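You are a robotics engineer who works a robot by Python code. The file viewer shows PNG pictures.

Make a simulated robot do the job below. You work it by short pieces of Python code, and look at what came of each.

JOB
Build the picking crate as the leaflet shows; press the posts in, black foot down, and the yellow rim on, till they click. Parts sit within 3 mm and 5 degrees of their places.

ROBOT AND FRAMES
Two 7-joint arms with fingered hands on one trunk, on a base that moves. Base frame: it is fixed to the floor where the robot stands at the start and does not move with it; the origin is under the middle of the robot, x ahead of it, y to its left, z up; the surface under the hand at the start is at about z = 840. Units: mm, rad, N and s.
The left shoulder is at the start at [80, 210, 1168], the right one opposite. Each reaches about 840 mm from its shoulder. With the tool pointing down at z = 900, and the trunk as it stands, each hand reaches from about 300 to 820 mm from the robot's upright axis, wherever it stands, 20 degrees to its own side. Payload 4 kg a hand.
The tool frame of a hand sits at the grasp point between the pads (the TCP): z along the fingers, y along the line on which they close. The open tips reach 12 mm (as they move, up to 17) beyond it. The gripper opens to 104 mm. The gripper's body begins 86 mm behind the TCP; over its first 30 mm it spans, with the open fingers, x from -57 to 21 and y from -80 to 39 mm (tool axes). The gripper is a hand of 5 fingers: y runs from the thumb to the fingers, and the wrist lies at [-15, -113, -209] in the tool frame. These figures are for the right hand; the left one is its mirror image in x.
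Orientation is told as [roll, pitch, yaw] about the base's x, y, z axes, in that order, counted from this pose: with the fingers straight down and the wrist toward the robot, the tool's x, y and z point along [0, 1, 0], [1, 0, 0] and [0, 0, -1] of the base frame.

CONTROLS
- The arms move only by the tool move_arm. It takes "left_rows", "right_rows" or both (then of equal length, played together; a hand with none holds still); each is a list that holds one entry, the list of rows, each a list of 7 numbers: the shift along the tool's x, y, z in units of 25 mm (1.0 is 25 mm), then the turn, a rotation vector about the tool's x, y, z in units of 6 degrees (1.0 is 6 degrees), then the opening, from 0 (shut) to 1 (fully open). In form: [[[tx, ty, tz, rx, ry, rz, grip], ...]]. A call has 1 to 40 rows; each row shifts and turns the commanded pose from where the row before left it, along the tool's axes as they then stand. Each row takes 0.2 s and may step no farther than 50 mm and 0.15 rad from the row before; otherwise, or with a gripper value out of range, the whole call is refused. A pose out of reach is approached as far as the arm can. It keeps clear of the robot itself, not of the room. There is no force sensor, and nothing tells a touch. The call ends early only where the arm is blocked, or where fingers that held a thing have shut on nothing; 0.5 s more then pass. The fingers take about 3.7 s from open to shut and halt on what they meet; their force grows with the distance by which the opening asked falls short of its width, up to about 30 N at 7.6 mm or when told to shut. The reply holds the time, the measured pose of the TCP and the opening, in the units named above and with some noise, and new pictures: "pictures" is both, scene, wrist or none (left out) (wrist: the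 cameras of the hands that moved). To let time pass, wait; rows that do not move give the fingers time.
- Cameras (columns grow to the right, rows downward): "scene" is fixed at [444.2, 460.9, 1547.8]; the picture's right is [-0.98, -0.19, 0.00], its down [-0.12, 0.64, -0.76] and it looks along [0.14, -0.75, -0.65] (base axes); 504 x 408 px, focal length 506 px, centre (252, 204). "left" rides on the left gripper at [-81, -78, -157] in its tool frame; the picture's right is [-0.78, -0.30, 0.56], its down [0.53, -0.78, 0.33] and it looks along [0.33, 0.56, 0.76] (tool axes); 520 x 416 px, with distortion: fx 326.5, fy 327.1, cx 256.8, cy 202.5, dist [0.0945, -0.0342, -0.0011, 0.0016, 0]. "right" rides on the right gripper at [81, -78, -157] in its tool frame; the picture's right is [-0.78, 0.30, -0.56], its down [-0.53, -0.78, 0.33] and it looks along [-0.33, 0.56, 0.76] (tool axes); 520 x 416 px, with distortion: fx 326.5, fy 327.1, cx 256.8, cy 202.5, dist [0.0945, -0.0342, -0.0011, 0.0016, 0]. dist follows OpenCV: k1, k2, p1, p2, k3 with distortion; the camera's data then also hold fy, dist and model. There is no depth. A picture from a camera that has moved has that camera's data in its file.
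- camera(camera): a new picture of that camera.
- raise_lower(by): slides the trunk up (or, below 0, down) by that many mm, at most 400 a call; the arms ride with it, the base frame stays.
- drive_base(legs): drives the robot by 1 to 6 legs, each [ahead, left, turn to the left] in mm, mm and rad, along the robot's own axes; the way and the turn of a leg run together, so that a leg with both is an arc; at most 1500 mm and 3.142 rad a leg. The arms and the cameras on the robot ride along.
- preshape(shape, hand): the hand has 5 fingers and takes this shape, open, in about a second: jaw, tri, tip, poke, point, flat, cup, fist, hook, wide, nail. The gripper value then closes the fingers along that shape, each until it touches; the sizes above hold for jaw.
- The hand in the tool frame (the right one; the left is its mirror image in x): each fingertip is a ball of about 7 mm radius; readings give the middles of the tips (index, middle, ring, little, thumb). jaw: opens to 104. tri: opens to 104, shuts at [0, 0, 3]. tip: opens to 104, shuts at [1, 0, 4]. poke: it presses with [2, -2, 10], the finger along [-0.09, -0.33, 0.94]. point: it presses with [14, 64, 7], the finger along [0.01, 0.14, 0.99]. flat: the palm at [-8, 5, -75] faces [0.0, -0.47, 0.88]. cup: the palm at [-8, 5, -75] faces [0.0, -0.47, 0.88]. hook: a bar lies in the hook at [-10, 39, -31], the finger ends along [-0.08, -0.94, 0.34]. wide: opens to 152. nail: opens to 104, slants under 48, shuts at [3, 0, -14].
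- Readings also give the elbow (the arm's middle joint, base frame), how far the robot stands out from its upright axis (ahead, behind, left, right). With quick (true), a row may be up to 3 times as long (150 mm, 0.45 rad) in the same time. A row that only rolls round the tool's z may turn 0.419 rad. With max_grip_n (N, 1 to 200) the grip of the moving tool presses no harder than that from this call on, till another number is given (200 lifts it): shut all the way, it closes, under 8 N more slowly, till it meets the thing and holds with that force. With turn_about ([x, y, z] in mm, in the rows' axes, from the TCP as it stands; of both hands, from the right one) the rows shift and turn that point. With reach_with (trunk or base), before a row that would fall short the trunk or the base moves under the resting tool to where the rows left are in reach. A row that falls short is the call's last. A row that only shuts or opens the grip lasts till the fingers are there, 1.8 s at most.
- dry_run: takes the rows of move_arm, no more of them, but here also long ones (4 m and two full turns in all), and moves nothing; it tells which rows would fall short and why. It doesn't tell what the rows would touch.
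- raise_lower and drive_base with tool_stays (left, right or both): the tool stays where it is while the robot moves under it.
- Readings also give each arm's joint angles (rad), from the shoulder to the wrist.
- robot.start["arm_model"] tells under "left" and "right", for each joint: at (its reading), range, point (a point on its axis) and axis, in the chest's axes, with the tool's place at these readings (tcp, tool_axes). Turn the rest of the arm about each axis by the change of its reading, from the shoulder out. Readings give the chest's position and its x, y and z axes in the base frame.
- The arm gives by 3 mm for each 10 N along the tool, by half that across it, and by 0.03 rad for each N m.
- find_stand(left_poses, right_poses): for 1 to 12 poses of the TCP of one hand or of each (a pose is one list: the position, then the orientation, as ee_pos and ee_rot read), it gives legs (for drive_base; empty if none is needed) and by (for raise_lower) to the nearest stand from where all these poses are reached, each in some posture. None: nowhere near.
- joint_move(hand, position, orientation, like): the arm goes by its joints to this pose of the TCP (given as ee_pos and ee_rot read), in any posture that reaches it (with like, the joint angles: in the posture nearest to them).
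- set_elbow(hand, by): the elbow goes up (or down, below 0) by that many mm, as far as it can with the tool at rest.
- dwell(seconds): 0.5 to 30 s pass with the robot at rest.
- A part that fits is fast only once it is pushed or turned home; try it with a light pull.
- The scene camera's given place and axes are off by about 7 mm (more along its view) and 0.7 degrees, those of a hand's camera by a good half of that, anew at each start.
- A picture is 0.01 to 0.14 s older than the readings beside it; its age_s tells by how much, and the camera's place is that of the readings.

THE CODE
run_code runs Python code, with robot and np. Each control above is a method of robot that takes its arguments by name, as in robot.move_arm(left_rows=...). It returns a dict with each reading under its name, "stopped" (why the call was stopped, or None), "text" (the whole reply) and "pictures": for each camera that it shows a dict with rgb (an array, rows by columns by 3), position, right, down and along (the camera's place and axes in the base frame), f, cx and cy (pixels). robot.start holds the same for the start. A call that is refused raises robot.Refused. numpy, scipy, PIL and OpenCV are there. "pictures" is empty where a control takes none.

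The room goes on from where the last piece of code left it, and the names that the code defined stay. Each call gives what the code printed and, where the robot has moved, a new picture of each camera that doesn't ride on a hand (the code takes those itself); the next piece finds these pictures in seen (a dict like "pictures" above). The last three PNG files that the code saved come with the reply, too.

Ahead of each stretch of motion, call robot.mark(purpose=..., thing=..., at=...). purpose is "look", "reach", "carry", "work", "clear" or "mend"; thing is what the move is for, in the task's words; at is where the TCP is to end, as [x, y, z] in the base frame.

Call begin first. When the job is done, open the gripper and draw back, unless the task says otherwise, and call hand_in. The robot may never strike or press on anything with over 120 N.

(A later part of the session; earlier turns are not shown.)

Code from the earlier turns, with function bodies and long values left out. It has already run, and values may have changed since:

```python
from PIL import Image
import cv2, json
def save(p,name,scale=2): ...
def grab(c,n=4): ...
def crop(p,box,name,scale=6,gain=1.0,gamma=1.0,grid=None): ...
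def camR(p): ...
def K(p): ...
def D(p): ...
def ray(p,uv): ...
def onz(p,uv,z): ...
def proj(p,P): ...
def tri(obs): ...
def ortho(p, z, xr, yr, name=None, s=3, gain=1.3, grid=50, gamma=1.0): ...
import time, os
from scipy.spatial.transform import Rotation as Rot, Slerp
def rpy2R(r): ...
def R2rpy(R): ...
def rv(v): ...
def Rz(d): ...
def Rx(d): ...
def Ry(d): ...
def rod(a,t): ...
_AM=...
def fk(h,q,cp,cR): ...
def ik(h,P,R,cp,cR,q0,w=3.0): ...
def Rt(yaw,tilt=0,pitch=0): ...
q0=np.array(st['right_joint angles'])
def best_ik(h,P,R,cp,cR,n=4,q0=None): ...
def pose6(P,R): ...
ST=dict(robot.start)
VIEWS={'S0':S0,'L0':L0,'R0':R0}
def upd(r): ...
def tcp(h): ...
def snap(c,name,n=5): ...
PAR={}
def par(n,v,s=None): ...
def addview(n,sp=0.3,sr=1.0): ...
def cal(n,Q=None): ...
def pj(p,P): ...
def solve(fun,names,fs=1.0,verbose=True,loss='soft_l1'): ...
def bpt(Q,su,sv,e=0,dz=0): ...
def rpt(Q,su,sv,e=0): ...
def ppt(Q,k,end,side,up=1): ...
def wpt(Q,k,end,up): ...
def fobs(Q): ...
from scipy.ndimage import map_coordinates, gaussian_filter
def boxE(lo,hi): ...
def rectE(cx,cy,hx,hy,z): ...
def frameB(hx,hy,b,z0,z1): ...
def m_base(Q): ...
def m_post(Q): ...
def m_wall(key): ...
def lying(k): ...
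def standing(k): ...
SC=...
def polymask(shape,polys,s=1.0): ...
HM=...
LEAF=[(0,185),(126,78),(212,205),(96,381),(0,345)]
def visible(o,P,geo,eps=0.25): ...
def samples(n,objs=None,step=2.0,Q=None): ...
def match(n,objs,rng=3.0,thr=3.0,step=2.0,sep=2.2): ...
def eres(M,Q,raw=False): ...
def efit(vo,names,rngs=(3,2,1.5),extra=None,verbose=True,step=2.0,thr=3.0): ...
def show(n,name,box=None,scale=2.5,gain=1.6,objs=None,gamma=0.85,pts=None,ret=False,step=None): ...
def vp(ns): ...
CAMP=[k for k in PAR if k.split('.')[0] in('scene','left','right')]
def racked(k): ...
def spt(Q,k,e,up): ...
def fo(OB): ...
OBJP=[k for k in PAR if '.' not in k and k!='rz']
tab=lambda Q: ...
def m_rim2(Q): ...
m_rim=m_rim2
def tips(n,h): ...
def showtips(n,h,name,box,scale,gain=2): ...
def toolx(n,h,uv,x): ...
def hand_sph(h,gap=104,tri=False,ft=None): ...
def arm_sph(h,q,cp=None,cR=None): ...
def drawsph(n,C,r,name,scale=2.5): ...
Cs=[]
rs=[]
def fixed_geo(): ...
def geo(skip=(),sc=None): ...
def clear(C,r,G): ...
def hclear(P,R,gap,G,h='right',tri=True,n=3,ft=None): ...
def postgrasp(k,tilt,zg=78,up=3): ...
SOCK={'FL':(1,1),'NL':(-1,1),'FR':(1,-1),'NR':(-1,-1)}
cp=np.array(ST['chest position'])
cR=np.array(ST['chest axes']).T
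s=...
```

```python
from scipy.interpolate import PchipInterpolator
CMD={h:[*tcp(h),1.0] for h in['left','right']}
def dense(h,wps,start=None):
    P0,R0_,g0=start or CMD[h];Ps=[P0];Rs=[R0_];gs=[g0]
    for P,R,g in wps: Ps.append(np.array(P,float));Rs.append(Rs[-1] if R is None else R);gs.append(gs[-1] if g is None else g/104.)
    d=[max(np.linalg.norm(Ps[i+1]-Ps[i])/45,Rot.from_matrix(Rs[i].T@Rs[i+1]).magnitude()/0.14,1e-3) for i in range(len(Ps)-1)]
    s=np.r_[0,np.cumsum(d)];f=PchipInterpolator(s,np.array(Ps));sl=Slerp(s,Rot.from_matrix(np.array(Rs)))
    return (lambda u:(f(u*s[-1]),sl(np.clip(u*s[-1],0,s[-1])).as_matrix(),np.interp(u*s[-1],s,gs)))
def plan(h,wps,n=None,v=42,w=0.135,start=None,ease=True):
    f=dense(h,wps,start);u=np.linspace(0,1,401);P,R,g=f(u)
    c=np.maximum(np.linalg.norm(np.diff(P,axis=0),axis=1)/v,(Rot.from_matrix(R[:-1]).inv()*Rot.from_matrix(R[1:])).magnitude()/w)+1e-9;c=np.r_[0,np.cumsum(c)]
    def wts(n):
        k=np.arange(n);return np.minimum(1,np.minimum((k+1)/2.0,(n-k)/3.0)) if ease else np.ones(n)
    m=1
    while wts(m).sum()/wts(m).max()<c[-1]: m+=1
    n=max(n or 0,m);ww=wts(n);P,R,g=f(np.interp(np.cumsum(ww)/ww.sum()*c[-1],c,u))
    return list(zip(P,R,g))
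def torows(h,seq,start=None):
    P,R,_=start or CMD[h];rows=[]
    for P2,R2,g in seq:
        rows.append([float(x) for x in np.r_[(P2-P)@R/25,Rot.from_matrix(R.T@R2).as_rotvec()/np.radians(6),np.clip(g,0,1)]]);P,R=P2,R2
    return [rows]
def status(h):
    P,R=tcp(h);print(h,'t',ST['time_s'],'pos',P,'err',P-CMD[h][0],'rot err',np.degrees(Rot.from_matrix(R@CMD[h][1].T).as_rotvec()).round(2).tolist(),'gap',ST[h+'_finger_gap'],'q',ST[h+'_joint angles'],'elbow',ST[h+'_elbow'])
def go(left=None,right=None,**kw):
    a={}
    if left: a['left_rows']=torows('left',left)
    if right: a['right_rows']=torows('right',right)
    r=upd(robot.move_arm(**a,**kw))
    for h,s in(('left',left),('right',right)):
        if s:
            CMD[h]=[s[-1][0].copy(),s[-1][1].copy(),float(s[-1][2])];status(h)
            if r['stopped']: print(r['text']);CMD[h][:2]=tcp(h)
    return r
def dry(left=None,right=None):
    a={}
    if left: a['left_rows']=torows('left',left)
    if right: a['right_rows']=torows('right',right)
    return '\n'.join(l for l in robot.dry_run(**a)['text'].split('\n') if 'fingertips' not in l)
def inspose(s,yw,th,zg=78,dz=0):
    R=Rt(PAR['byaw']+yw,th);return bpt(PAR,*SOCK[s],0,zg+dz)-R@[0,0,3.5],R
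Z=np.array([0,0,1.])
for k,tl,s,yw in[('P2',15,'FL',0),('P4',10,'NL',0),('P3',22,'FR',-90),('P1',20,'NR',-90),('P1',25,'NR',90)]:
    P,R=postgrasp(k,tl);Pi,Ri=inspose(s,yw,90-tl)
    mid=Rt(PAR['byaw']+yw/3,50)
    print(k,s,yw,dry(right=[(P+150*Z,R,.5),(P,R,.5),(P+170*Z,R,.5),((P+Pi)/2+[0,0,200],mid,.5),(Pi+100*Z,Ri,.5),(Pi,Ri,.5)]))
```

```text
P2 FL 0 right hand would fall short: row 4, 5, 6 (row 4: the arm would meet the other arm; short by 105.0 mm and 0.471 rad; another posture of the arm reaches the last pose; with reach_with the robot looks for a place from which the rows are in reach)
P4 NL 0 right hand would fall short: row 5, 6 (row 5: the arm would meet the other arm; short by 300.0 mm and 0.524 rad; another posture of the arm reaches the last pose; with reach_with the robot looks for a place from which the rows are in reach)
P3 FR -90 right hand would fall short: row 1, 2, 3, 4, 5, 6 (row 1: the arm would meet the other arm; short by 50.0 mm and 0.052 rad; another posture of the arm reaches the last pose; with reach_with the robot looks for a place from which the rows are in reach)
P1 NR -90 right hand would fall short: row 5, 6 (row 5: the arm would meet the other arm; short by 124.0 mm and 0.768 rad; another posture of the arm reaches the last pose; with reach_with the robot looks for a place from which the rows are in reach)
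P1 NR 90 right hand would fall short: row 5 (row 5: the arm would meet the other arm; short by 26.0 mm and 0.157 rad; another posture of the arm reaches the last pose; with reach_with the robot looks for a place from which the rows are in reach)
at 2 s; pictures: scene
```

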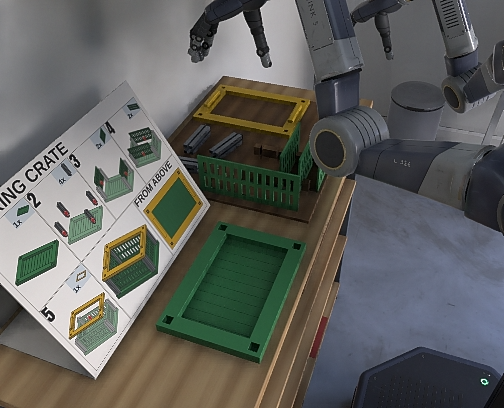

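```python
from scipy.ndimage import distance_transform_edt
from scipy.optimize import minimize
def mount(h):
    vs=[v for v in VIEWS.values() if v['cam']==h];ts=[];Rs=[]
    for v in vs:
        R=rpy2R(v['st'][h+'_ee_rot']);ts.append((v['position']-v['st'][h+'_ee_pos'])@R);Rs.append(R.T@camR(v))
    return np.mean(ts,0),Rot.from_matrix(np.array(Rs)).mean().as_matrix()
tL,RL=mount('left')
free=1-HM['left'];pad=600;fp=np.pad(free,pad);SD=distance_transform_edt(fp)-distance_transform_edt(1-fp)
keys=np.array([bpt(PAR,a,b,0,z) for z in(0,100) for a,b in SOCK.values()]);so=cal('S1')['position']
RS=[]
for s,yw,th,qi in[('FL',0,75,q0),('NL',0,80,q0),('FR',-90,68,np.array([-1.3,.9,.7,1,1.4,1.4,-.4])),('NR',-90,68,np.array([-1.5,.5,.4,1.3,1.5,1.8,-.3]))]:
    for dz in(0,100):
        P,R=inspose(s,yw,th,dz=dz);q,e,mg=ik('right',P,R,cp,cR,qi);C,r=hand_sph('right',60);C2,r2=arm_sph('right',q);RS.append((np.vstack([C@R.T+P,C2]),np.r_[r,r2]))
RC=np.vstack([a for a,b in RS]);Rr=np.concatenate([b for a,b in RS])
G=geo();G['crate']=(Rz(PAR['byaw']),bpt(PAR,0,0),[((-90,-130,0),(90,130,220))]);G={k:G[k] for k in['crate','table','leaflet']}
def segd(C,r,a,b):
    d=b-a;t=np.clip((C-a)@d/(d@d),0,1);return (np.linalg.norm(C-a-t[:,None]*d,axis=1)-r).min()
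def lcost(q,info=False):
    P,R,pts,_=fk('left',q,cp,cR);cam=dict(cal('L0'));cam['position']=P+R@tL;cam['R']=R@RL
    uv=pj(cam,keys);sd=map_coordinates(SD,[np.clip(uv[:,1]+pad,0,1615),np.clip(uv[:,0]+pad,0,1719)],order=1)
    dirs=keys-cam['position'];ang=np.arccos(dirs@cam['R'][:,2]/np.linalg.norm(dirs,axis=1))
    C,r=hand_sph('left');C2,r2=arm_sph('left',q);C=np.vstack([C@R.T+P,C2]);r=np.r_[r,r2]
    dr=(np.linalg.norm(C[:,None]-RC[None],axis=2)-r[:,None]-Rr[None]).min()
    dg=min((np.linalg.norm(np.maximum(np.maximum(np.array(B[0][0])-(C-t)@Rg,(C-t)@Rg-np.array(B[0][1])),0),axis=1)-r).min() for Rg,t,B in G.values())
    oc=min(segd(C,r,so,k) for k in keys);er=[]
    for k in keys[:4]:
        A=np.zeros((3,3))
        for o,f in((so,506),(cam['position'],380)):
            d=k-o;L=np.linalg.norm(d);d/=L;A+=(np.eye(3)-np.outer(d,d))*(f/L)**2
        Cv=np.linalg.inv(A);er.append(np.sqrt(Cv[0,0]+Cv[1,1]))
    m=_AM['left']['rng'];mg=np.minimum(q-m[:,0],m[:,1]-q);body=(np.linalg.norm((C-cp)[:,:2],axis=1)-r)[:-18].min();eb=np.linalg.norm((pts[3]-cp)[:2])
    c=np.mean(er)+(np.maximum(0,18-sd)**2).sum()/400+(np.maximum(0,ang-.7)**2).sum()*30+max(0,30-dr)**2/300+max(0,50-dg)**2/300+max(0,25-oc)**2/300+(np.maximum(0,.3-mg)**2).sum()*20+max(0,190-body)**2/300+max(0,240-eb)**2/300
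    if info: return dict(c=round(c,2),P=P,rpy=np.degrees(R2rpy(R)),cam=cam['position'],er=np.array(er),sd=sd.min().round(),dr=round(dr),dg=round(dg),oc=round(oc),q=np.round(q,1),el=pts[3])
    return c
t=time.time();res=[]
for cpos,yaw,roll in[((380,150,1100),-25,0),((400,250,1100),-40,-30),((330,100,1150),-30,20),((450,300,1000),-50,-60),((350,150,1000),-30,-40)]:
    d=bpt(PAR,0,0,0,40)-cpos;d/=np.linalg.norm(d);rr=np.cross(d,Z);rr/=np.linalg.norm(rr);Rc=np.array([rr,np.cross(d,rr),d]).T@Rz(roll)@Ry(-23);R=Rc@RL.T
    q,e,mg=best_ik('left',np.array(cpos)-R@tL,R,cp,cR,3,np.array(ST['left_joint angles']))
    s=minimize(lcost,q,method='L-BFGS-B',bounds=_AM['left']['rng'],options=dict(maxiter=60,eps=1e-4));res.append(s.x);print(lcost(s.x,True))
print(time.time()-t)
```

```text
{'c': np.float64(3.31), 'P': array([530. , 191.1, 908.5]), 'rpy': array([-89.9, -27.1,   8.9]), 'cam': array([400.3, 329. , 945.1]), 'er': array([2.8, 2.5, 4. , 3.7]), 'sd': np.float64(17.0), 'dr': 30, 'dg': 48, 'oc': 107, 'q': array([ 1.6,  0.7, -0.9,  0.7,  2.3, -1.8, -0.7]), 'el': array([205.4, 173.3, 925.9])}
{'c': np.float64(2.28), 'P': array([377.1,  27.6, 746.5]), 'rpy': array([-96.9, -15.1,  27. ]), 'cam': array([220.5, 133. , 785.4]), 'er': array([2.1, 1.8, 2.8, 2.4]), 'sd': np.float64(18.0), 'dr': 30, 'dg': 55, 'oc': 136, 'q': array([-0.2, -0.5,  0.8,  0.9,  2.5, -1.6, -1.1]), 'el': array([ 49.4,  37.3, 907.5])}
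{'c': np.float64(2.17), 'P': array([419.1,   8.4, 871.7]), 'rpy': array([ 50. , -59.2, -66. ]), 'cam': array([232.3,   5.5, 824.1]), 'er': array([2.1, 1.8, 2.6, 2.2]), 'sd': np.float64(17.0), 'dr': 29, 'dg': 67, 'oc': 93, 'q': array([ 0.1, -0.8,  0.5,  1.8,  2.5, -1.2, -2.7]), 'el': array([-40. ,   3.2, 979.2])}
{'c': np.float64(3.32), 'P': array([525.9, 165.3, 922.4]), 'rpy': array([-84.3, -37. ,   6.6]), 'cam': array([389.3, 298.1, 951.9]), 'er': array([2.8, 2.5, 4. , 3.7]), 'sd': np.float64(17.0), 'dr': 29, 'dg': 49, 'oc': 72, 'q': array([ 1.6,  0.6, -0.8,  0.9,  2.3, -1.8, -0.8]), 'el': array([201.2, 150.9, 910.7])}
{'c': np.float64(2.35), 'P': array([314.1,  59.7, 762.9]), 'rpy': array([-52. , -40.4,  14.8]), 'cam': array([137.3,  88.9, 834. ]), 'er': array([2.2, 1.9, 2.8, 2.4]), 'sd': np.float64(17.0), 'dr': 30, 'dg': 129, 'oc': 183, 'q': array([ 0. , -0.8,  0.7,  1.4,  2.4, -1.4, -1.7]), 'el': array([-34.6,  10.9, 973.2])}
20.510055541992188
at 2 s; pictures: none, as the robot has not moved
```

```python
def lcost2(q):
    P,R,_,_=fk('left',q,cp,cR);z=(P+R@tL)[2];a=Rot.from_matrix(R.T@CMD['left'][1]).magnitude()
    return lcost(q)+max(0,1030-z)**2/300+0.12*a*a
t=time.time();res=[]
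for cpos,roll in[((300,50,1100),0),((300,120,1050),-30),((280,100,1050),30),((400,250,1100),0),((350,150,1200),20),((400,0,1300),40),((250,120,1050),0)]:
    d=bpt(PAR,0,0,0,40)-cpos;d/=np.linalg.norm(d);rr=np.cross(d,Z);rr/=np.linalg.norm(rr);Rc=np.array([rr,np.cross(d,rr),d]).T@Rz(roll)@Ry(-23);R=Rc@RL.T
    q,e,mg=best_ik('left',np.array(cpos)-R@tL,R,cp,cR,3,np.array(ST['left_joint angles']))
    s=minimize(lcost2,q,method='L-BFGS-B',bounds=_AM['left']['rng'],options=dict(maxiter=80,eps=1e-4));res.append(s.x);print(lcost(s.x,True))
print(time.time()-t)
```

```text
{'c': np.float64(2.67), 'P': array([379.4,  75.3, 934. ]), 'rpy': array([-11.6, -34.2, -14.6]), 'cam': array([ 212.3,   69.5, 1030. ]), 'er': array([2.4, 1.9, 3.3, 3. ]), 'sd': np.float64(18.0), 'dr': 30, 'dg': 87, 'oc': 78, 'q': array([ 0.1, -0.9,  1.1,  2.2,  2. , -1.2, -1.1]), 'el': array([-42.1,   3.5, 981.8])}
{'c': np.float64(2.64), 'P': array([392.2,  63.5, 927.6]), 'rpy': array([-15.3, -32.8, -10.4]), 'cam': array([ 228.9,   56.1, 1029.8]), 'er': array([2.3, 1.9, 3.3, 3. ]), 'sd': np.float64(17.0), 'dr': 30, 'dg': 72, 'oc': 67, 'q': array([ 0.1, -0.9,  1.1,  2.3,  1.9, -1.1, -1. ]), 'el': array([-40.9,   4.2, 980.4])}
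{'c': np.float64(2.65), 'P': array([392.5,  63.4, 928.7]), 'rpy': array([-15.4, -32.5, -10.3]), 'cam': array([ 229.8,   55.8, 1031.9]), 'er': array([2.4, 1.9, 3.3, 3. ]), 'sd': np.float64(17.0), 'dr': 30, 'dg': 71, 'oc': 67, 'q': array([ 0.1, -0.9,  1.1,  2.3,  1.9, -1.1, -1. ]), 'el': array([-39.6,   4.6, 978.8])}
{'c': np.float64(3.85), 'P': array([522.7, 133.5, 966.4]), 'rpy': array([-44.9, -45.4, -21.1]), 'cam': array([ 378.9,  245.9, 1028.6]), 'er': array([3.1, 3. , 4.6, 4.5]), 'sd': np.float64(18.0), 'dr': 28, 'dg': 63, 'oc': 25, 'q': array([ 1.6,  0.6, -0.7,  1.3,  2. , -1.7, -0.9]), 'el': array([202.4, 144.9, 907.2])}
{'c': np.float64(6.8), 'P': array([ 470.7,  116.6, 1098.2]), 'rpy': array([-10.2, -25.7, -37.4]), 'cam': array([ 325.1,  162.5, 1215.9]), 'er': array([3.3, 2.7, 5.9, 6.4]), 'sd': np.float64(31.0), 'dr': 30, 'dg': 47, 'oc': 1, 'q': array([ 1.6,  0.9, -0.5,  1.9,  1.8, -1.8, -0.4]), 'el': array([214.1, 220.4, 969.8])}
{'c': np.float64(2.11), 'P': array([ 538.4,  -43.5, 1179.5]), 'rpy': array([-5.5,  7.3, -6.7]), 'cam': array([ 474.1, -101.8, 1351.6]), 'er': array([1.9, 1.6, 2.7, 2.1]), 'sd': np.float64(17.0), 'dr': 29, 'dg': 81, 'oc': 28, 'q': array([ 1.1,  1.9, -0.9,  1.8,  1.7, -1.7,  0.9]), 'el': array([ 350.3,  238.9, 1248.2])}
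{'c': np.float64(2.64), 'P': array([392. ,  63.7, 927.7]), 'rpy': array([-15.2, -32.9, -10.5]), 'cam': array([ 228.5,   56.3, 1029.6]), 'er': array([2.3, 1.9, 3.3, 3. ]), 'sd': np.float64(18.0), 'dr': 30, 'dg': 72, 'oc': 67, 'q': array([ 0.1, -0.9,  1.1,  2.3,  1.9, -1.1, -1. ]), 'el': array([-40.8,   3.9, 980.3])}
29.171753883361816
at 2 s; pictures: none, as the robot has not moved
```

```python
def pathclear(h,seq,G,tri=False,extra=None):
    best={}
    for i,(P,R,g) in enumerate(seq):
        C,r=hand_sph(h,max(g*104,24 if extra is not None else 0),tri)
        if extra is not None: C=np.vstack([C,extra[0]]);r=np.r_[r,extra[1]]
        for k,(d,j) in clear(C@R.T+P,r,G):
            if k not in best or d<best[k][0]: best[k]=(d,i,j)
    return sorted(best.items(),key=lambda x:x[1][0])[:5]
for P,rpy in[((520,150,985),(-35,-42,-25)),((515,150,1000),(-25,-40,-32)),((520,145,975),(-45,-45,-21))]:
    R=rpy2R(np.radians(rpy));q,e,mg=ik('left',np.array(P,float),R,cp,cR,res[3]);print(round(e),lcost(q,True))
    sl=plan('left',[((590,-40,1130),Slerp([0,1],Rot.from_matrix([CMD['left'][1],R]))(0.55).as_matrix(),None),(P,R,None)])
    print(len(sl),dry(left=sl),pathclear('left',sl,geo()))
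    cam=dict(cal('L0'));cam['position']=P+R@tL;cam['R']=R@RL;print(pj(cam,keys).round().tolist())
```

```text
0 {'c': np.float64(7.48), 'P': array([520., 150., 985.]), 'rpy': array([-35., -42., -25.]), 'cam': array([ 371.2,  245.2, 1062.2]), 'er': array([3.3, 3.2, 5. , 4.9]), 'sd': np.float64(-8.0), 'dr': 25, 'dg': 76, 'oc': 20, 'q': array([ 1.5,  0.6, -0.5,  1.4,  1.8, -1.8, -0.8]), 'el': array([218.4, 145.6, 908.6])}
15 every row is in reach [('table', (100, 14, 67)), ('leaflet', (138, 0, 36)), ('base', (147, 13, 67)), ('room', (197, 0, 51)), ('A', (206, 0, 67))]
[[289.0, 278.0], [382.0, 333.0], [410.0, 223.0], [527.0, 245.0], [274.0, 205.0], [366.0, 228.0], [403.0, 160.0], [525.0, 160.0]]
0 {'c': np.float64(8.09), 'P': array([ 515.,  150., 1000.]), 'rpy': array([-25., -40., -32.]), 'cam': array([ 364.3,  235.6, 1084.4]), 'er': array([3.4, 3.2, 5.2, 5.3]), 'sd': np.float64(-8.0), 'dr': 27, 'dg': 69, 'oc': 4, 'q': array([ 1.5,  0.6, -0.5,  1.5,  1.8, -1.8, -0.8]), 'el': array([216.8, 156.9, 915.4])}
15 every row is in reach [('table', (116, 14, 67)), ('leaflet', (138, 0, 36)), ('base', (161, 13, 67)), ('room', (196, 0, 51)), ('A', (206, 0, 67))]
[[297.0, 272.0], [391.0, 321.0], [410.0, 201.0], [526.0, 214.0], [274.0, 205.0], [364.0, 225.0], [397.0, 141.0], [517.0, 131.0]]
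0 {'c': np.float64(4.17), 'P': array([520., 145., 975.]), 'rpy': array([-45., -45., -21.]), 'cam': array([ 376.6,  257.2, 1038.2]), 'er': array([3.2, 3. , 4.7, 4.6]), 'sd': np.float64(18.0), 'dr': 25, 'dg': 74, 'oc': 27, 'q': array([ 1.5,  0.6, -0.5,  1.3,  1.9, -1.8, -0.8]), 'el': array([217.8, 142.6, 906.8])}
15 every row is in reach [('table', (88, 14, 67)), ('base', (134, 13, 67)), ('leaflet', (138, 0, 36)), ('room', (197, 0, 51)), ('A', (206, 0, 67))]
[[269.0, 292.0], [362.0, 348.0], [390.0, 250.0], [502.0, 278.0], [262.0, 215.0], [354.0, 237.0], [388.0, 188.0], [502.0, 194.0]]
at 2 s; pictures: scene
```

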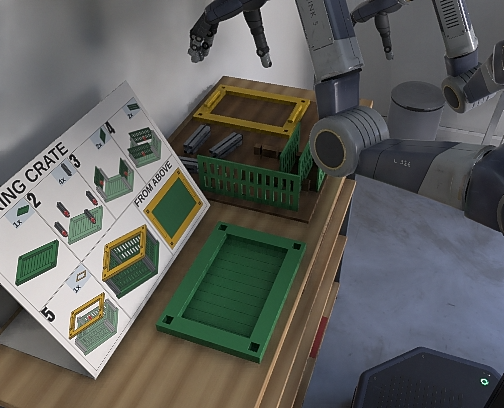

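```python
PL,RLp=np.array([520,148,972.]),rpy2R(np.radians((-46,-45,-20)))
P,R=postgrasp('P2',14,76)
wr=[((560,-570,1040),Rt(-11,-6),75),(P+110*Z+[-10,0,0],R,48),(P+45*Z,R,48)]
wl=[((590,-40,1130),Slerp([0,1],Rot.from_matrix([CMD['left'][1],RLp]))(0.55).as_matrix(),None),(PL,RLp,None)]
sl=plan('left',wl,17);sr=plan('right',wr,17)
txt=dry(sl,sr);print(len(sl),len(sr),txt,pathclear('right',sr,geo()))
if txt.strip()=='every row is in reach':
    robot.mark(purpose='reach',thing='post',at=sr[-1][0].tolist())
    go(sl,sr)
def look(tag,cams='slr'):
    for c in cams:
        cn={'s':'scene','l':'left','r':'right'}[c];n=c.upper()+tag;v=snap(cn,n);v['sc']=dict(SC);v['cmd']={h:list(CMD[h]) for h in CMD};addview(n,0.9,1.2)
        v['mask']=HM['left'].copy() if c=='l' else polymask(v['rgb'].shape,[LEAF] if c=='s' else [])
        p=cal(n)
        for h in['left','right']:
            if c=='l' and h=='left': continue
            P,R=tcp(h);C,r=hand_sph(h,ft=ST[h+'_fingertips'])
            if cn==h: C,r=C[6:],r[6:];v['mask']|=polymask(v['rgb'].shape,[[(520,230),(372,138),(325,150),(320,215),(410,416),(520,416)]])
            C=C@R.T+P
            if cn!=h: C2,r2=arm_sph(h,ST[h+'_joint angles']);C=np.vstack([C,C2]);r=np.r_[r,r2]
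            for cc,rr in zip(C,r):
                d=cc-p['position'];L=np.linalg.norm(d);d/=L
                if d@p['along']<0.45 or L<rr+5: continue
                a=np.cross(d,p['down']);a/=np.linalg.norm(a);b=np.cross(d,a);th=np.linspace(0,6.283,20)[:,None]
                cv2.fillPoly(v['mask'],[pj(p,cc+(rr+1)*(a*np.cos(th)+b*np.sin(th))).round().astype(np.int32)],1)
look('2');show('R2','a.png');show('L2','b.png');print(ST['right_fingertips'])
```

```text
17 17 left hand would fall short: row 9, 10, 11, 12, 13, 14, 15, 16, 17 (row 9: the arm would meet the robot's body; short by 15.0 mm and 0.035 rad; another posture of the arm reaches the last pose; with reach_with the robot looks for a place from which the rows are in reach) [('P2', (29, 16, 25)), ('P3', (34, 16, 67)), ('room', (37, 15, 18)), ('leaflet', (44, 16, 3)), ('board', (48, 16, 25))]
[[5.9, 58.4, 2.7], [-11.6, 59.1, 3.2], [-28.2, 59.9, 0.3], [-43.2, 57.0, -18.5], [-0.1, -58.8, 1.8]]
at 2 s; pictures: scene, a.png, b.png
```

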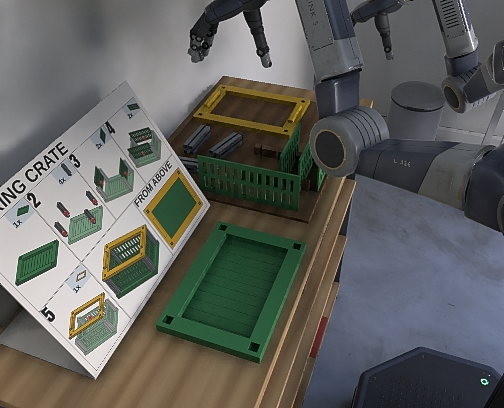

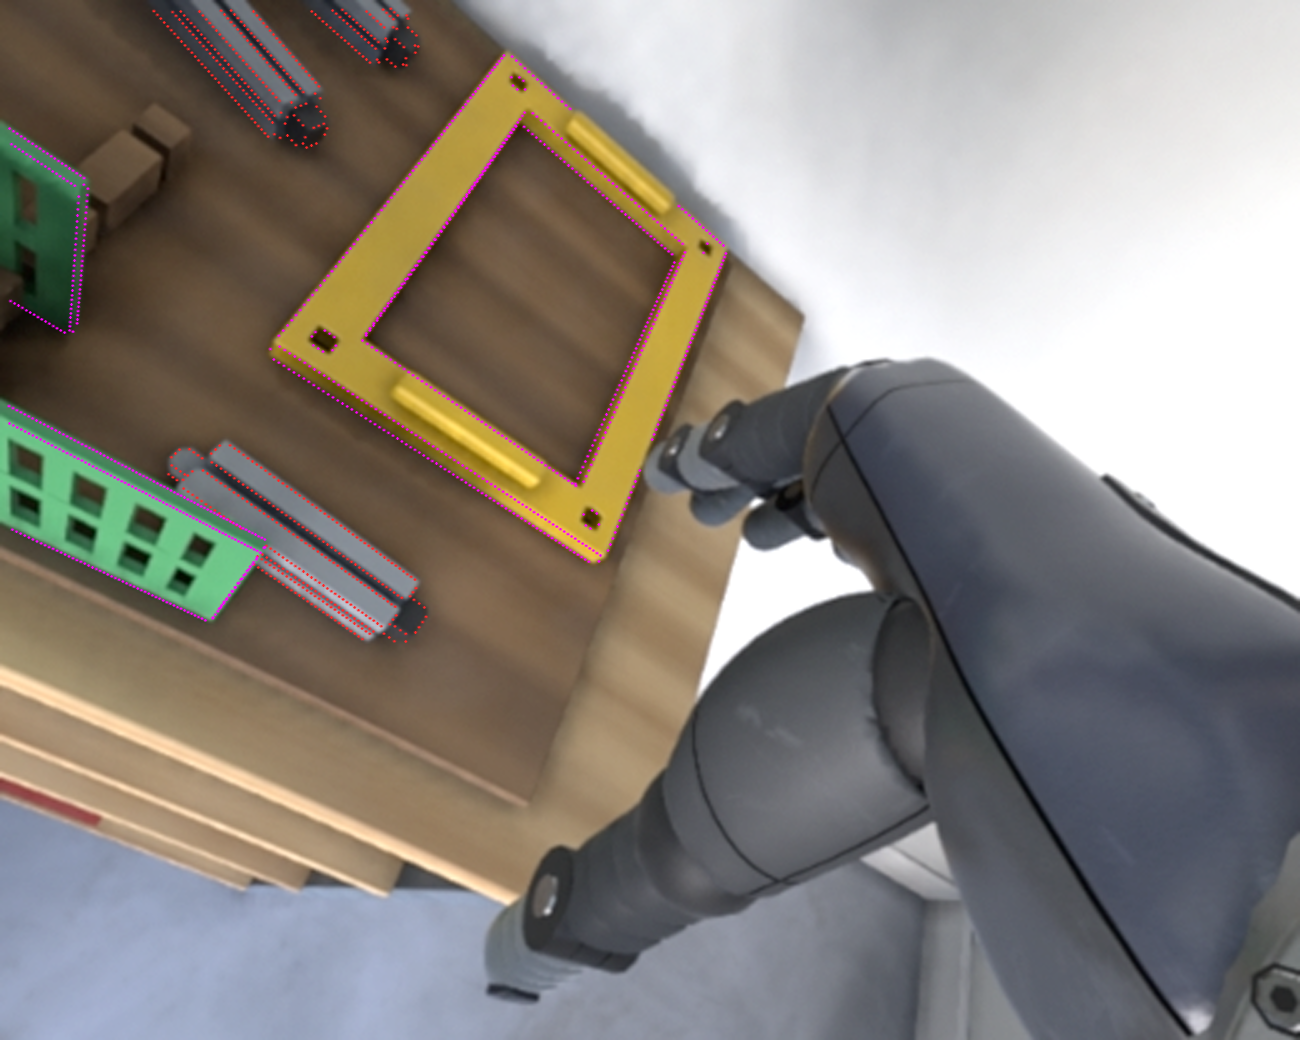

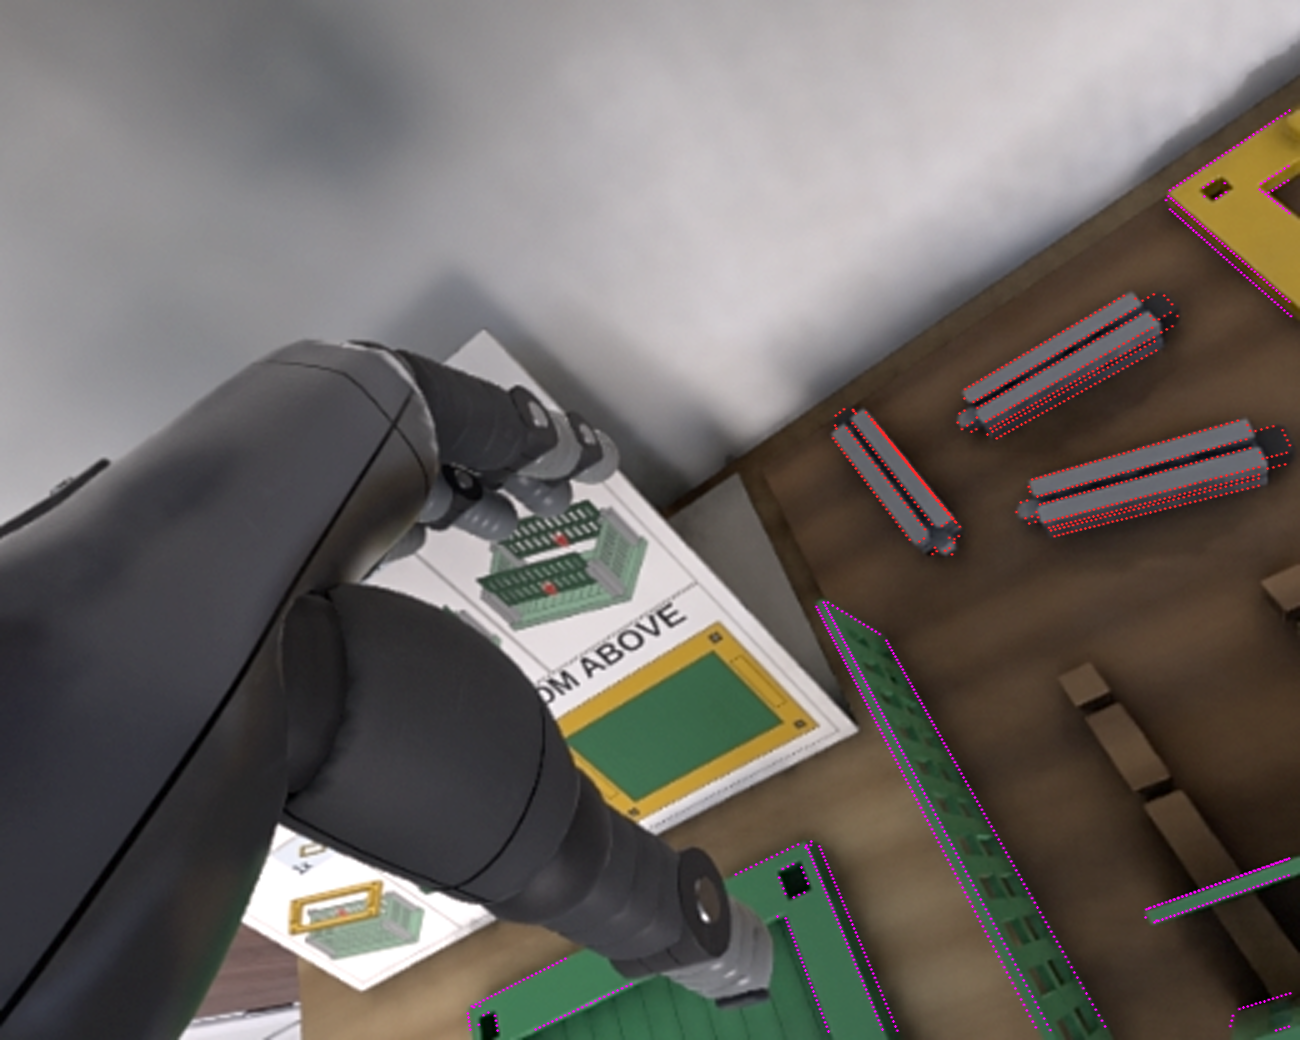

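```python
for mid,fr in[((620,-40,1130),0.55),((620,0,1150),0.3),((600,20,1120),0.3),((640,-20,1130),0.4),((600,60,1120),0.5)]:
    wl=[(mid,Slerp([0,1],Rot.from_matrix([CMD['left'][1],RLp]))(fr).as_matrix(),None),(PL,RLp,None)]
    sl=plan('left',wl,18);sr=plan('right',wr,len(sl));print(mid,fr,len(sl),dry(sl,sr),pathclear('left',sl,geo())[:2])
```

```text
(620, -40, 1130) 0.55 18 left hand would fall short: row 11, 12, 13, 14, 15, 16, 17, 18 (row 11: the arm would meet the robot's body; short by 35.0 mm and 0.07 rad; another posture of the arm reaches the last pose; with reach_with the robot looks for a place from which the rows are in reach) [('table', (85, 17, 67)), ('base', (133, 15, 67))]
(620, 0, 1150) 0.3 18 left hand would fall short: row 12, 13, 14, 15, 16, 17, 18 (row 12: the arm would meet the robot's body; short by 32.0 mm and 0.122 rad; another posture of the arm reaches the last pose; with reach_with the robot looks for a place from which the rows are in reach) [('table', (85, 17, 67)), ('base', (134, 17, 67))]
(600, 20, 1120) 0.3 18 left hand would fall short: row 12, 13, 14, 15, 16, 17, 18 (row 12: the arm would meet the robot's body; short by 10.0 mm and 0.035 rad; another posture of the arm reaches the last pose; with reach_with the robot looks for a place from which the rows are in reach) [('table', (85, 17, 67)), ('base', (134, 17, 67))]
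(640, -20, 1130) 0.4 18 left hand would fall short: row 12, 13, 14, 15, 16, 17, 18 (row 12: the arm would meet the robot's body; short by 9.0 mm and 0.017 rad; another posture of the arm reaches the last pose; with reach_with the robot looks for a place from which the rows are in reach) [('table', (85, 17, 67)), ('base', (134, 16, 67))]
(600, 60, 1120) 0.5 18 left hand would fall short: row 11, 12, 13, 14, 15, 16, 17, 18 (row 11: the arm would meet the robot's body; short by 3.0 mm and 0.0 rad; another posture of the arm reaches the last pose; with reach_with the robot looks for a place from which the rows are in reach) [('table', (85, 17, 67)), ('base', (134, 17, 67))]
at 2 s; pictures: scene
```

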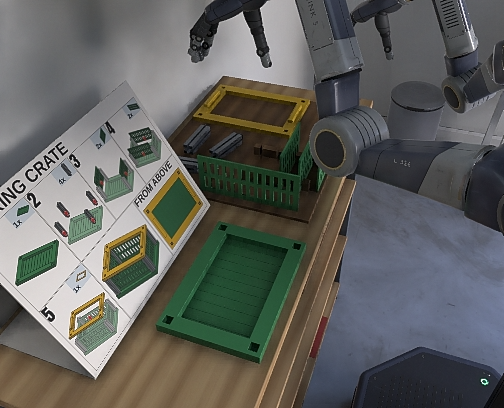

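```python
qa=np.array(ST['left_joint angles']);qb,e,mg=ik('left',PL,RLp,cp,cR,res[3]);print(qb,e,mg)
js=[(*fk('left',qa+(qb-qa)*t,cp,cR)[:2],1.0) for t in np.linspace(0,1,9)]
for P_,R_,_ in js: print(P_,np.degrees(R2rpy(R_)))
print(pathclear('left',js,geo()))
ok=[]
for wl in [[(js[i][0],js[i][1],None) for i in(3,6)]+[(PL,RLp,None)],
           [((580,120,1120),rpy2R(np.radians((-15,-5,0))),None),(PL,RLp,None)],
           [((590,0,1130),rpy2R(np.radians((-35,-15,-10))),None),(PL,RLp,None)],
           [((570,50,1080),rpy2R(np.radians((-35,-20,-20))),None),(PL,RLp,None)]]:
    sl=plan('left',wl,18);sr=plan('right',wr,len(sl));txt=dry(sl,sr);print(len(sl),txt,pathclear('left',sl,geo())[:2]);ok.append((sl,sr,txt))
```

```text
[ 1.5  0.6 -0.5  1.3  1.9 -1.8 -0.8] 0.03718455845504914 0.1959570527320682
[ 636.8 -333.9 1160.5] [ 0.  -0.  -9.6]
[ 676.9 -261.  1099.9] [  0.6   7.4 -15.6]
[ 694.1 -181.9 1044.8] [ -3.6  13.3 -22.2]
[ 689.5 -105.3  998.7] [-11.7  15.4 -29.2]
[668.  -37.4 964.8] [-21.4  12.1 -35.3]
[636.   19.1 945. ] [-30.2   3.2 -38.1]
[599.4  65.8 940.3] [-36.8 -10.2 -36.6]
[561.2 107.1 950.2] [-41.5 -26.7 -30.7]
[520. 148. 972.] [-46. -45. -20.]
[('leaflet', (29, 3, 51)), ('base', (62, 5, 47)), ('table', (71, 7, 67)), ('room', (148, 2, 51)), ('A', (149, 2, 25))]
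19 every row is in reach [('leaflet', (29, 7, 51)), ('table', (67, 14, 67))]
21 left hand would fall short: row 15, 16, 17, 18, 19, 20, 21 (row 15: the arm would meet the robot's body; short by 16.0 mm and 0.105 rad; another posture of the arm reaches the last pose; with reach_with the robot looks for a place from which the rows are in reach) [('table', (85, 20, 67)), ('base', (134, 20, 67))]
18 left hand would fall short: row 10, 11, 12, 13, 14, 15, 16, 17, 18 (row 10: the arm would meet the robot's body; short by 5.0 mm and 0.017 rad; another posture of the arm reaches the last pose; with reach_with the robot looks for a place from which the rows are in reach) [('table', (85, 17, 67)), ('base', (134, 17, 67))]
18 left hand would fall short: row 11, 12, 13, 14, 15, 16, 17, 18 (row 11: the arm would meet the robot's body; short by 23.0 mm and 0.052 rad; another posture of the arm reaches the last pose; with reach_with the robot looks for a place from which the rows are in reach) [('table', (85, 17, 67)), ('base', (134, 17, 67))]
at 2 s; pictures: scene
```

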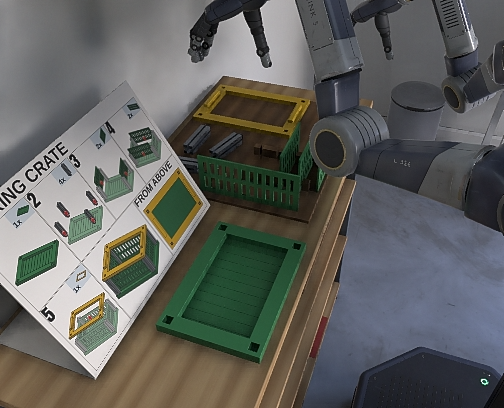

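```python
for off in([-25,0,40],[-10,0,30],[0,0,0]):
    wl=[(js[i][0]+off,js[i][1],None) for i in(3,6)]+[(PL,RLp,None)]
    sl=plan('left',wl,18);sr=plan('right',wr,len(sl));txt=dry(sl,sr);print(len(sl),txt,pathclear('left',sl,geo())[:2])
    if txt.strip()=='every row is in reach': break
robot.mark(purpose='reach',thing='post',at=sr[-1][0].tolist())
r=go(sl,sr);print(r['text'])
look('2');show('R2','a.png');show('L2','b.png')
```

```text
18 left hand would fall short: row 15, 16, 17, 18 (row 15: the arm would meet the robot's body; short by 8.0 mm and 0.052 rad; another posture of the arm reaches the last pose; with reach_with the robot looks for a place from which the rows are in reach) [('leaflet', (70, 6, 51)), ('table', (85, 17, 67))]
18 every row is in reach [('leaflet', (52, 6, 51)), ('table', (85, 16, 67))]
left t 7.0 pos [521.6 149.6 972.2] err [1.6 1.6 0.2] rot err [0.17, 0.02, 0.1] gap 103.6 q [1.363, 0.548, -0.243, 1.271, 1.815, -1.901, -0.784] elbow [240.7, 125.0, 899.8]
right t 7.0 pos [ 780.9 -472.6  913.1] err [-1.8  1.1  2.4] rot err [0.18, -0.1, 0.38] gap 47.9 q [0.134, 1.337, -1.143, 0.677, 0.569, -1.185, 0.517] elbow [394.2, -524.4, 1088.6]
time_s: 7.0
left_ee_pos: [521.6, 149.6, 972.2]
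left_ee_rot: [-0.799, -0.784, -0.35]
left_finger_gap: 103.6
left_shape: jaw
left_fingertips: [[-6.6, 57.5, 3.3], [11.7, 59.5, 4.3], [28.4, 59.5, -0.3], [42.8, 57.2, -19.0], [0.4, -59.1, 2.4]]
left_joint angles: [1.363, 0.548, -0.243, 1.271, 1.815, -1.901, -0.784]
left_elbow: [240.7, 125.0, 899.8]
right_ee_pos: [780.9, -472.6, 913.1]
right_ee_rot: [-0.241, -0.001, -0.205]
right_finger_gap: 47.9
right_shape: jaw
right_fingertips: [[6.4, 31.4, 3.5], [-11.1, 32.0, 3.5], [-26.9, 31.7, 0.1], [-41.5, 33.9, -12.7], [-0.6, -32.1, 3.3]]
right_joint angles: [0.134, 1.337, -1.143, 0.677, 0.569, -1.185, 0.517]
right_elbow: [394.2, -524.4, 1088.6]
left joints allow a turn about the tool's z of: [0.873, -3.84]
right joints allow a turn about the tool's z of: [0.698, -0.873]
trunk travel left (down, up): [-543.0, 297.0]
robot x, y, heading: [85.4, -199.6, -0.168]
stands out: [803.0, 270.0, 661.0, 341.0]
chest position: [83.8, -196.5, 1167.2]
chest axes: [[0.986, -0.1669, -0.0027], [0.1669, 0.986, -0.0009], [0.0028, 0.0004, 1.0]]
at 7 s; pictures: scene, a.png, b.png
```

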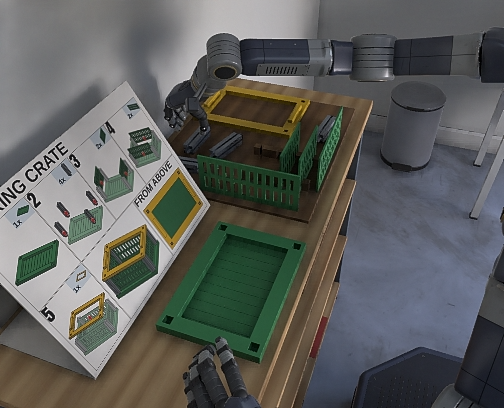

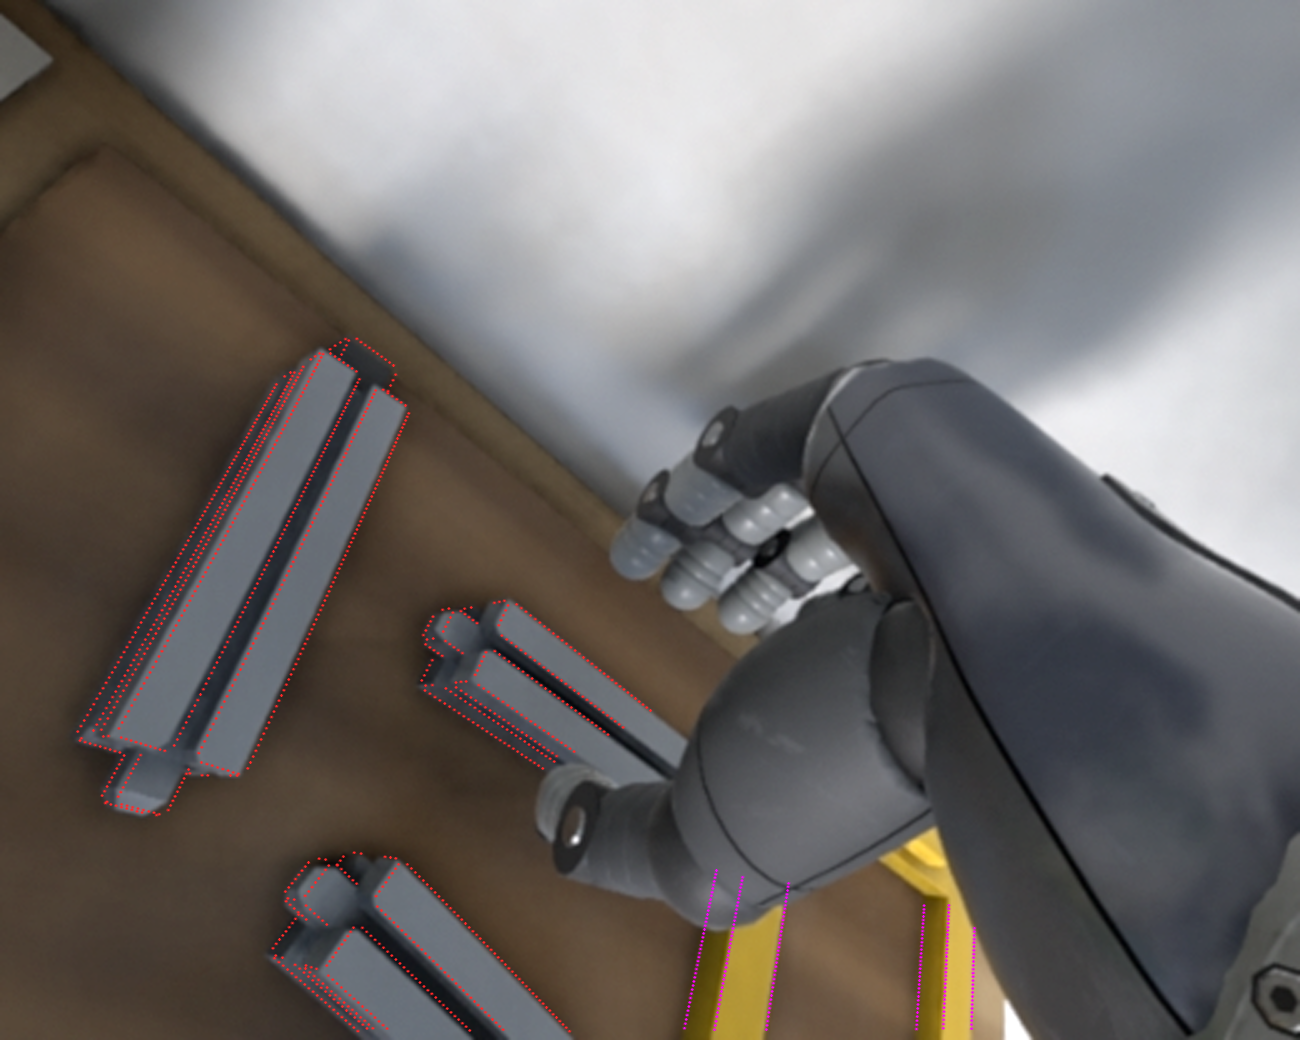

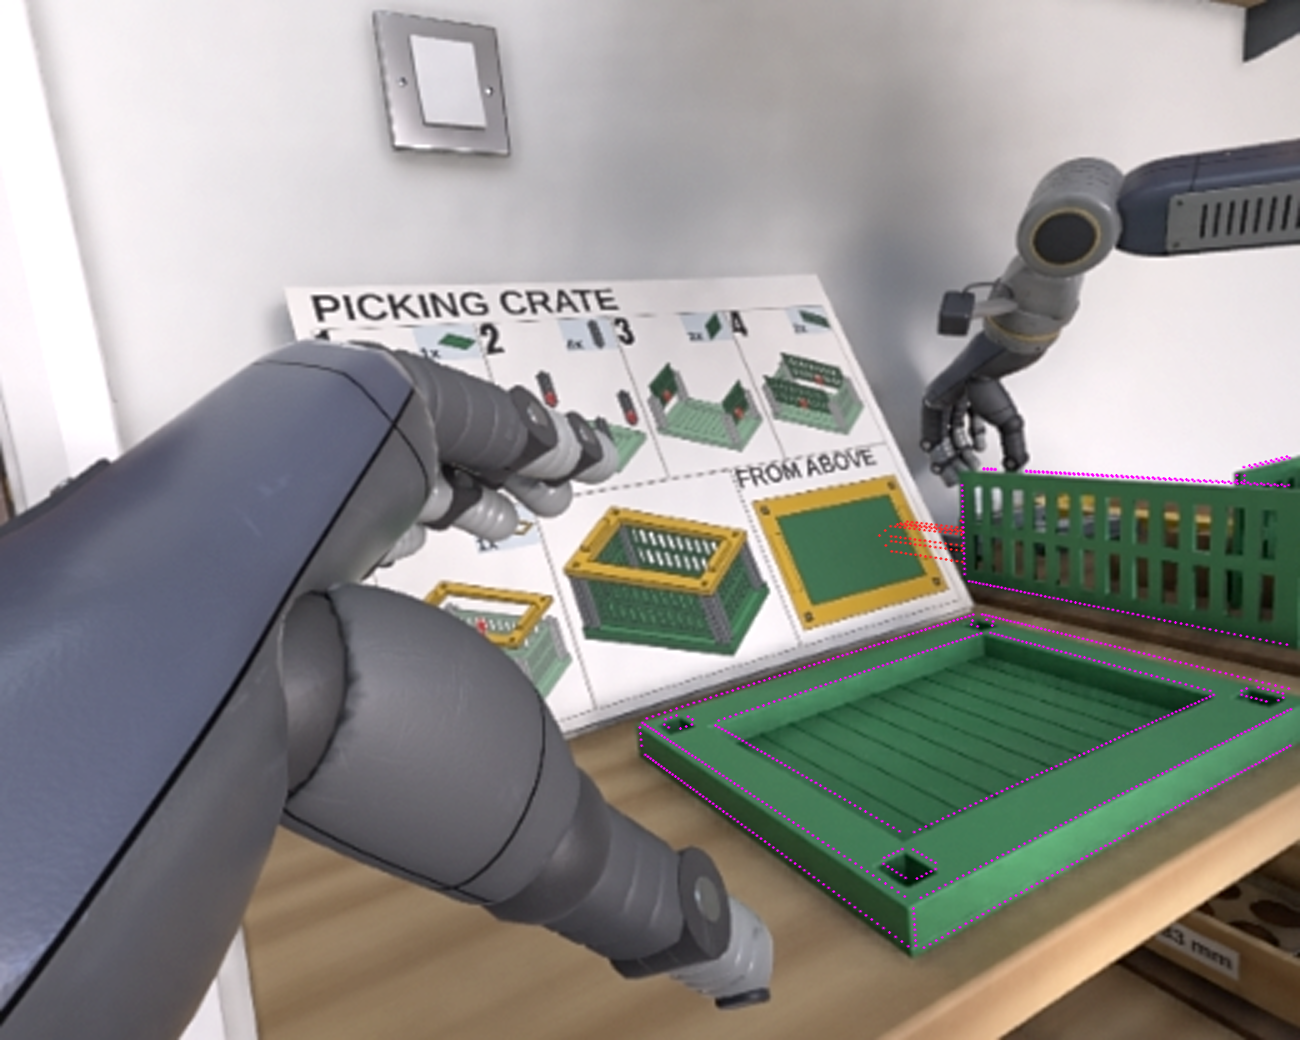

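```python
THM=[(690,700),(655,790),(590,770),(545,760),(525,820),(555,885),(650,905),(700,945),(760,935),(930,835),(900,600)]
VIEWS['R2']['mask']|=polymask((416,520),[THM],2.5)
LLEAF=polymask((416,520),[[(280,285),(822,270),(975,612),(560,745)]],2.5)
def m_leaf(Q): return np.zeros((0,2,3)),fixed_geo()['leaflet'][2]
_lf=fixed_geo()['leaflet'][:2];SC['leaflet']=(m_leaf,lambda Q:_lf)
def m_leaf(Q): return [((0,0,0),(0,0,.1))],[((0,0,-2),(420,301,2))]
SC['leaflet']=(m_leaf,lambda Q:_lf)
for n in VIEWS: VIEWS[n]['sc']['leaflet']=SC['leaflet']
VS=['L0','L1','R0','R1','L2','R2']
for n in['L2','R2']: efit({n:None},vp([n]),(3,2),verbose=False)
M=efit({n:None for n in VS+['S2']},OBJP+CAMP+vp(VS),(2,1.5),extra=tab)
print({n:[round(float(PAR[k]),1) for k in vp([n])] for n in VS})
o,d=ray(cal('L2'),(498,24));u=Rz(-9.4)[:,0];print('bracket',o+d*(950-o@u)/(d@u))
print([toolx('L2','right',uv,5) for uv in[(406,183),(407,171),(403,162),(394,155)]])
crop(VIEWS['R2'],(20,230,230,416),'a.png',6,2.2);crop(VIEWS['L2'],(350,55,470,205),'b.png',8,1.5,grid=10);crop(VIEWS['L2'],(335,325,395,390),'c.png',12,1.8)
```

```text
bx=592.7±1.9 by=-96.2±1.4 byaw=-9.4±0.1 bz=857.6±1.4 su=150.0±0.2 sv=230.1±0.2 bb=14.7±0.1 rx=675.9±2.1 ry=-671.5±1.4 ryaw=80.3±0.1 rb=15.0±0.1 zb=848.7±1.4 W=24.2±0.1 L=91.4±0.2 P1x=835.3±2.1 P1y=-406.1±1.4 P1a=175.9±0.1 P2x=768.6±2.1 P2y=-548.9±1.4 P2a=77.9±0.1 P3x=683.4±2.1 P3y=-528.2±1.4 P3a=64.1±0.1 P4x=467.6±2.1 P4y=-645.8±1.4 P4a=73.6±0.2 Ax=617.3±2.0 Ay=-321.8±1.4 Aa=-8.7±0.1 Bx=462.4±2.0 By=-478.2±1.5 Ba=81.5±0.1 LL=217.1±0.6 LH=90.5±0.4 bh=17.3±0.2 bi=12.1±0.1 hs=14.5±0.1 rh=11.5±0.2 rs=9.9±0.2 g=4.8±0.1 fs=13.8±0.2 fl=11.3±0.2 ts=9.2±0.1 tl=9.5±0.1 wt=4.1±0.1 SL=137.3±0.4 Cx=506.1±2.0 Cy=-424.7±1.4 Ca=80.6±0.2 Dx=545.8±2.0 Dy=-431.5±1.4 Da=80.7±0.2 rackz=-0.0±0.4 Cl=0.1±0.1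 Dl=-0.0±0.2 ri=12.1±0.1 scene.t0=-3.6±2.4 scene.r0=-15.4±1.2 scene.t1=5.4±1.6 scene.r1=-10.2±1.5 scene.t2=1.1±2.5 scene.r2=7.7±1.4 scene.f=0.0±1.7 left.t0=2.2±2.2 left.r0=-6.7±1.3 left.t1=-0.5±1.5 left.r1=1.7±1.5 left.t2=5.3±1.3 left.r2=-0.4±1.2 left.f=0.5±1.5 right.t0=0.6±1.2 right.r0=2.9±1.3 right.t1=-1.2±2.4 right.r1=3.7±1.1 right.t2=-2.1±1.3 right.r2=-1.3±1.4 right.f=1.0±1.5
L0:base n=446 0.13 | L1:base n=170 0.13 | L1:rim n=150 0.14 | L1:P1 n=94 0.13 | L1:P2 n=188 0.09 | L1:P3 n=239 0.09 | L1:A n=263 0.13 | L1:C n=10 0.06 | L1:D n=31 0.07 | R0:base n=272 0.18 | R0:rim n=26 0.08 | R0:P1 n=58 0.19 | R0:P2 n=102 0.15 | R0:P3 n=81 0.11 | R0:P4 n=1 0.28 | R0:A n=239 0.15 | R0:B n=170 0.13 | R0:C n=137 0.13 | R0:D n=56 0.12 | R1:rim n=541 0.17 | R1:P2 n=51 0.12 | R1:P3 n=190 0.13 | R1:P4 n=235 0.12 | R1:B n=182 0.09 | R1:D n=82 0.10 | L2:base n=663 0.14 | L2:A n=62 0.11 | L2:D n=4 0.26 | R2:rim n=136 0.11 | R2:P1 n=449 0.12 | R2:P2 n=196 0.13 | R2:P3 n=188 0.14 | S2:base n=401 0.15 | S2:rim n=253 0.15 | S2:P1 n=16 0.11 | S2:P2 n=29 0.14 | S2:P3 n=40 0.10 | S2:P4 n=12 0.14 | S2:A n=48 0.16 | S2:B n=34 0.11 | S2:C n=27 0.17 | S2:D n=21 0.23
{'L0': [0.4, -0.1, -0.6, -0.2, 0.5, -0.5], 'L1': [-0.6, 0.1, 0.7, 0.3, -0.8, 0.1], 'R0': [0.1, -0.5, -0.0, 0.3, 0.6, -0.7], 'R1': [-0.2, 0.5, -0.3, 0.1, -0.3, 0.5], 'L2': [0.3, 0.0, -0.0, -0.3, 0.3, 0.4], 'R2': [0.1, -0.1, 0.3, -0.3, -0.2, 0.1]}
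bracket [  779.8 -1106.1  1349.8]
[array([  5. , -43.7, -20.4]), array([  5. , -51.7, -48.4]), array([  5. , -46.1, -68.9]), array([  5. , -26.8, -85.3])]
at 7 s; pictures: a.png, b.png, c.png
```

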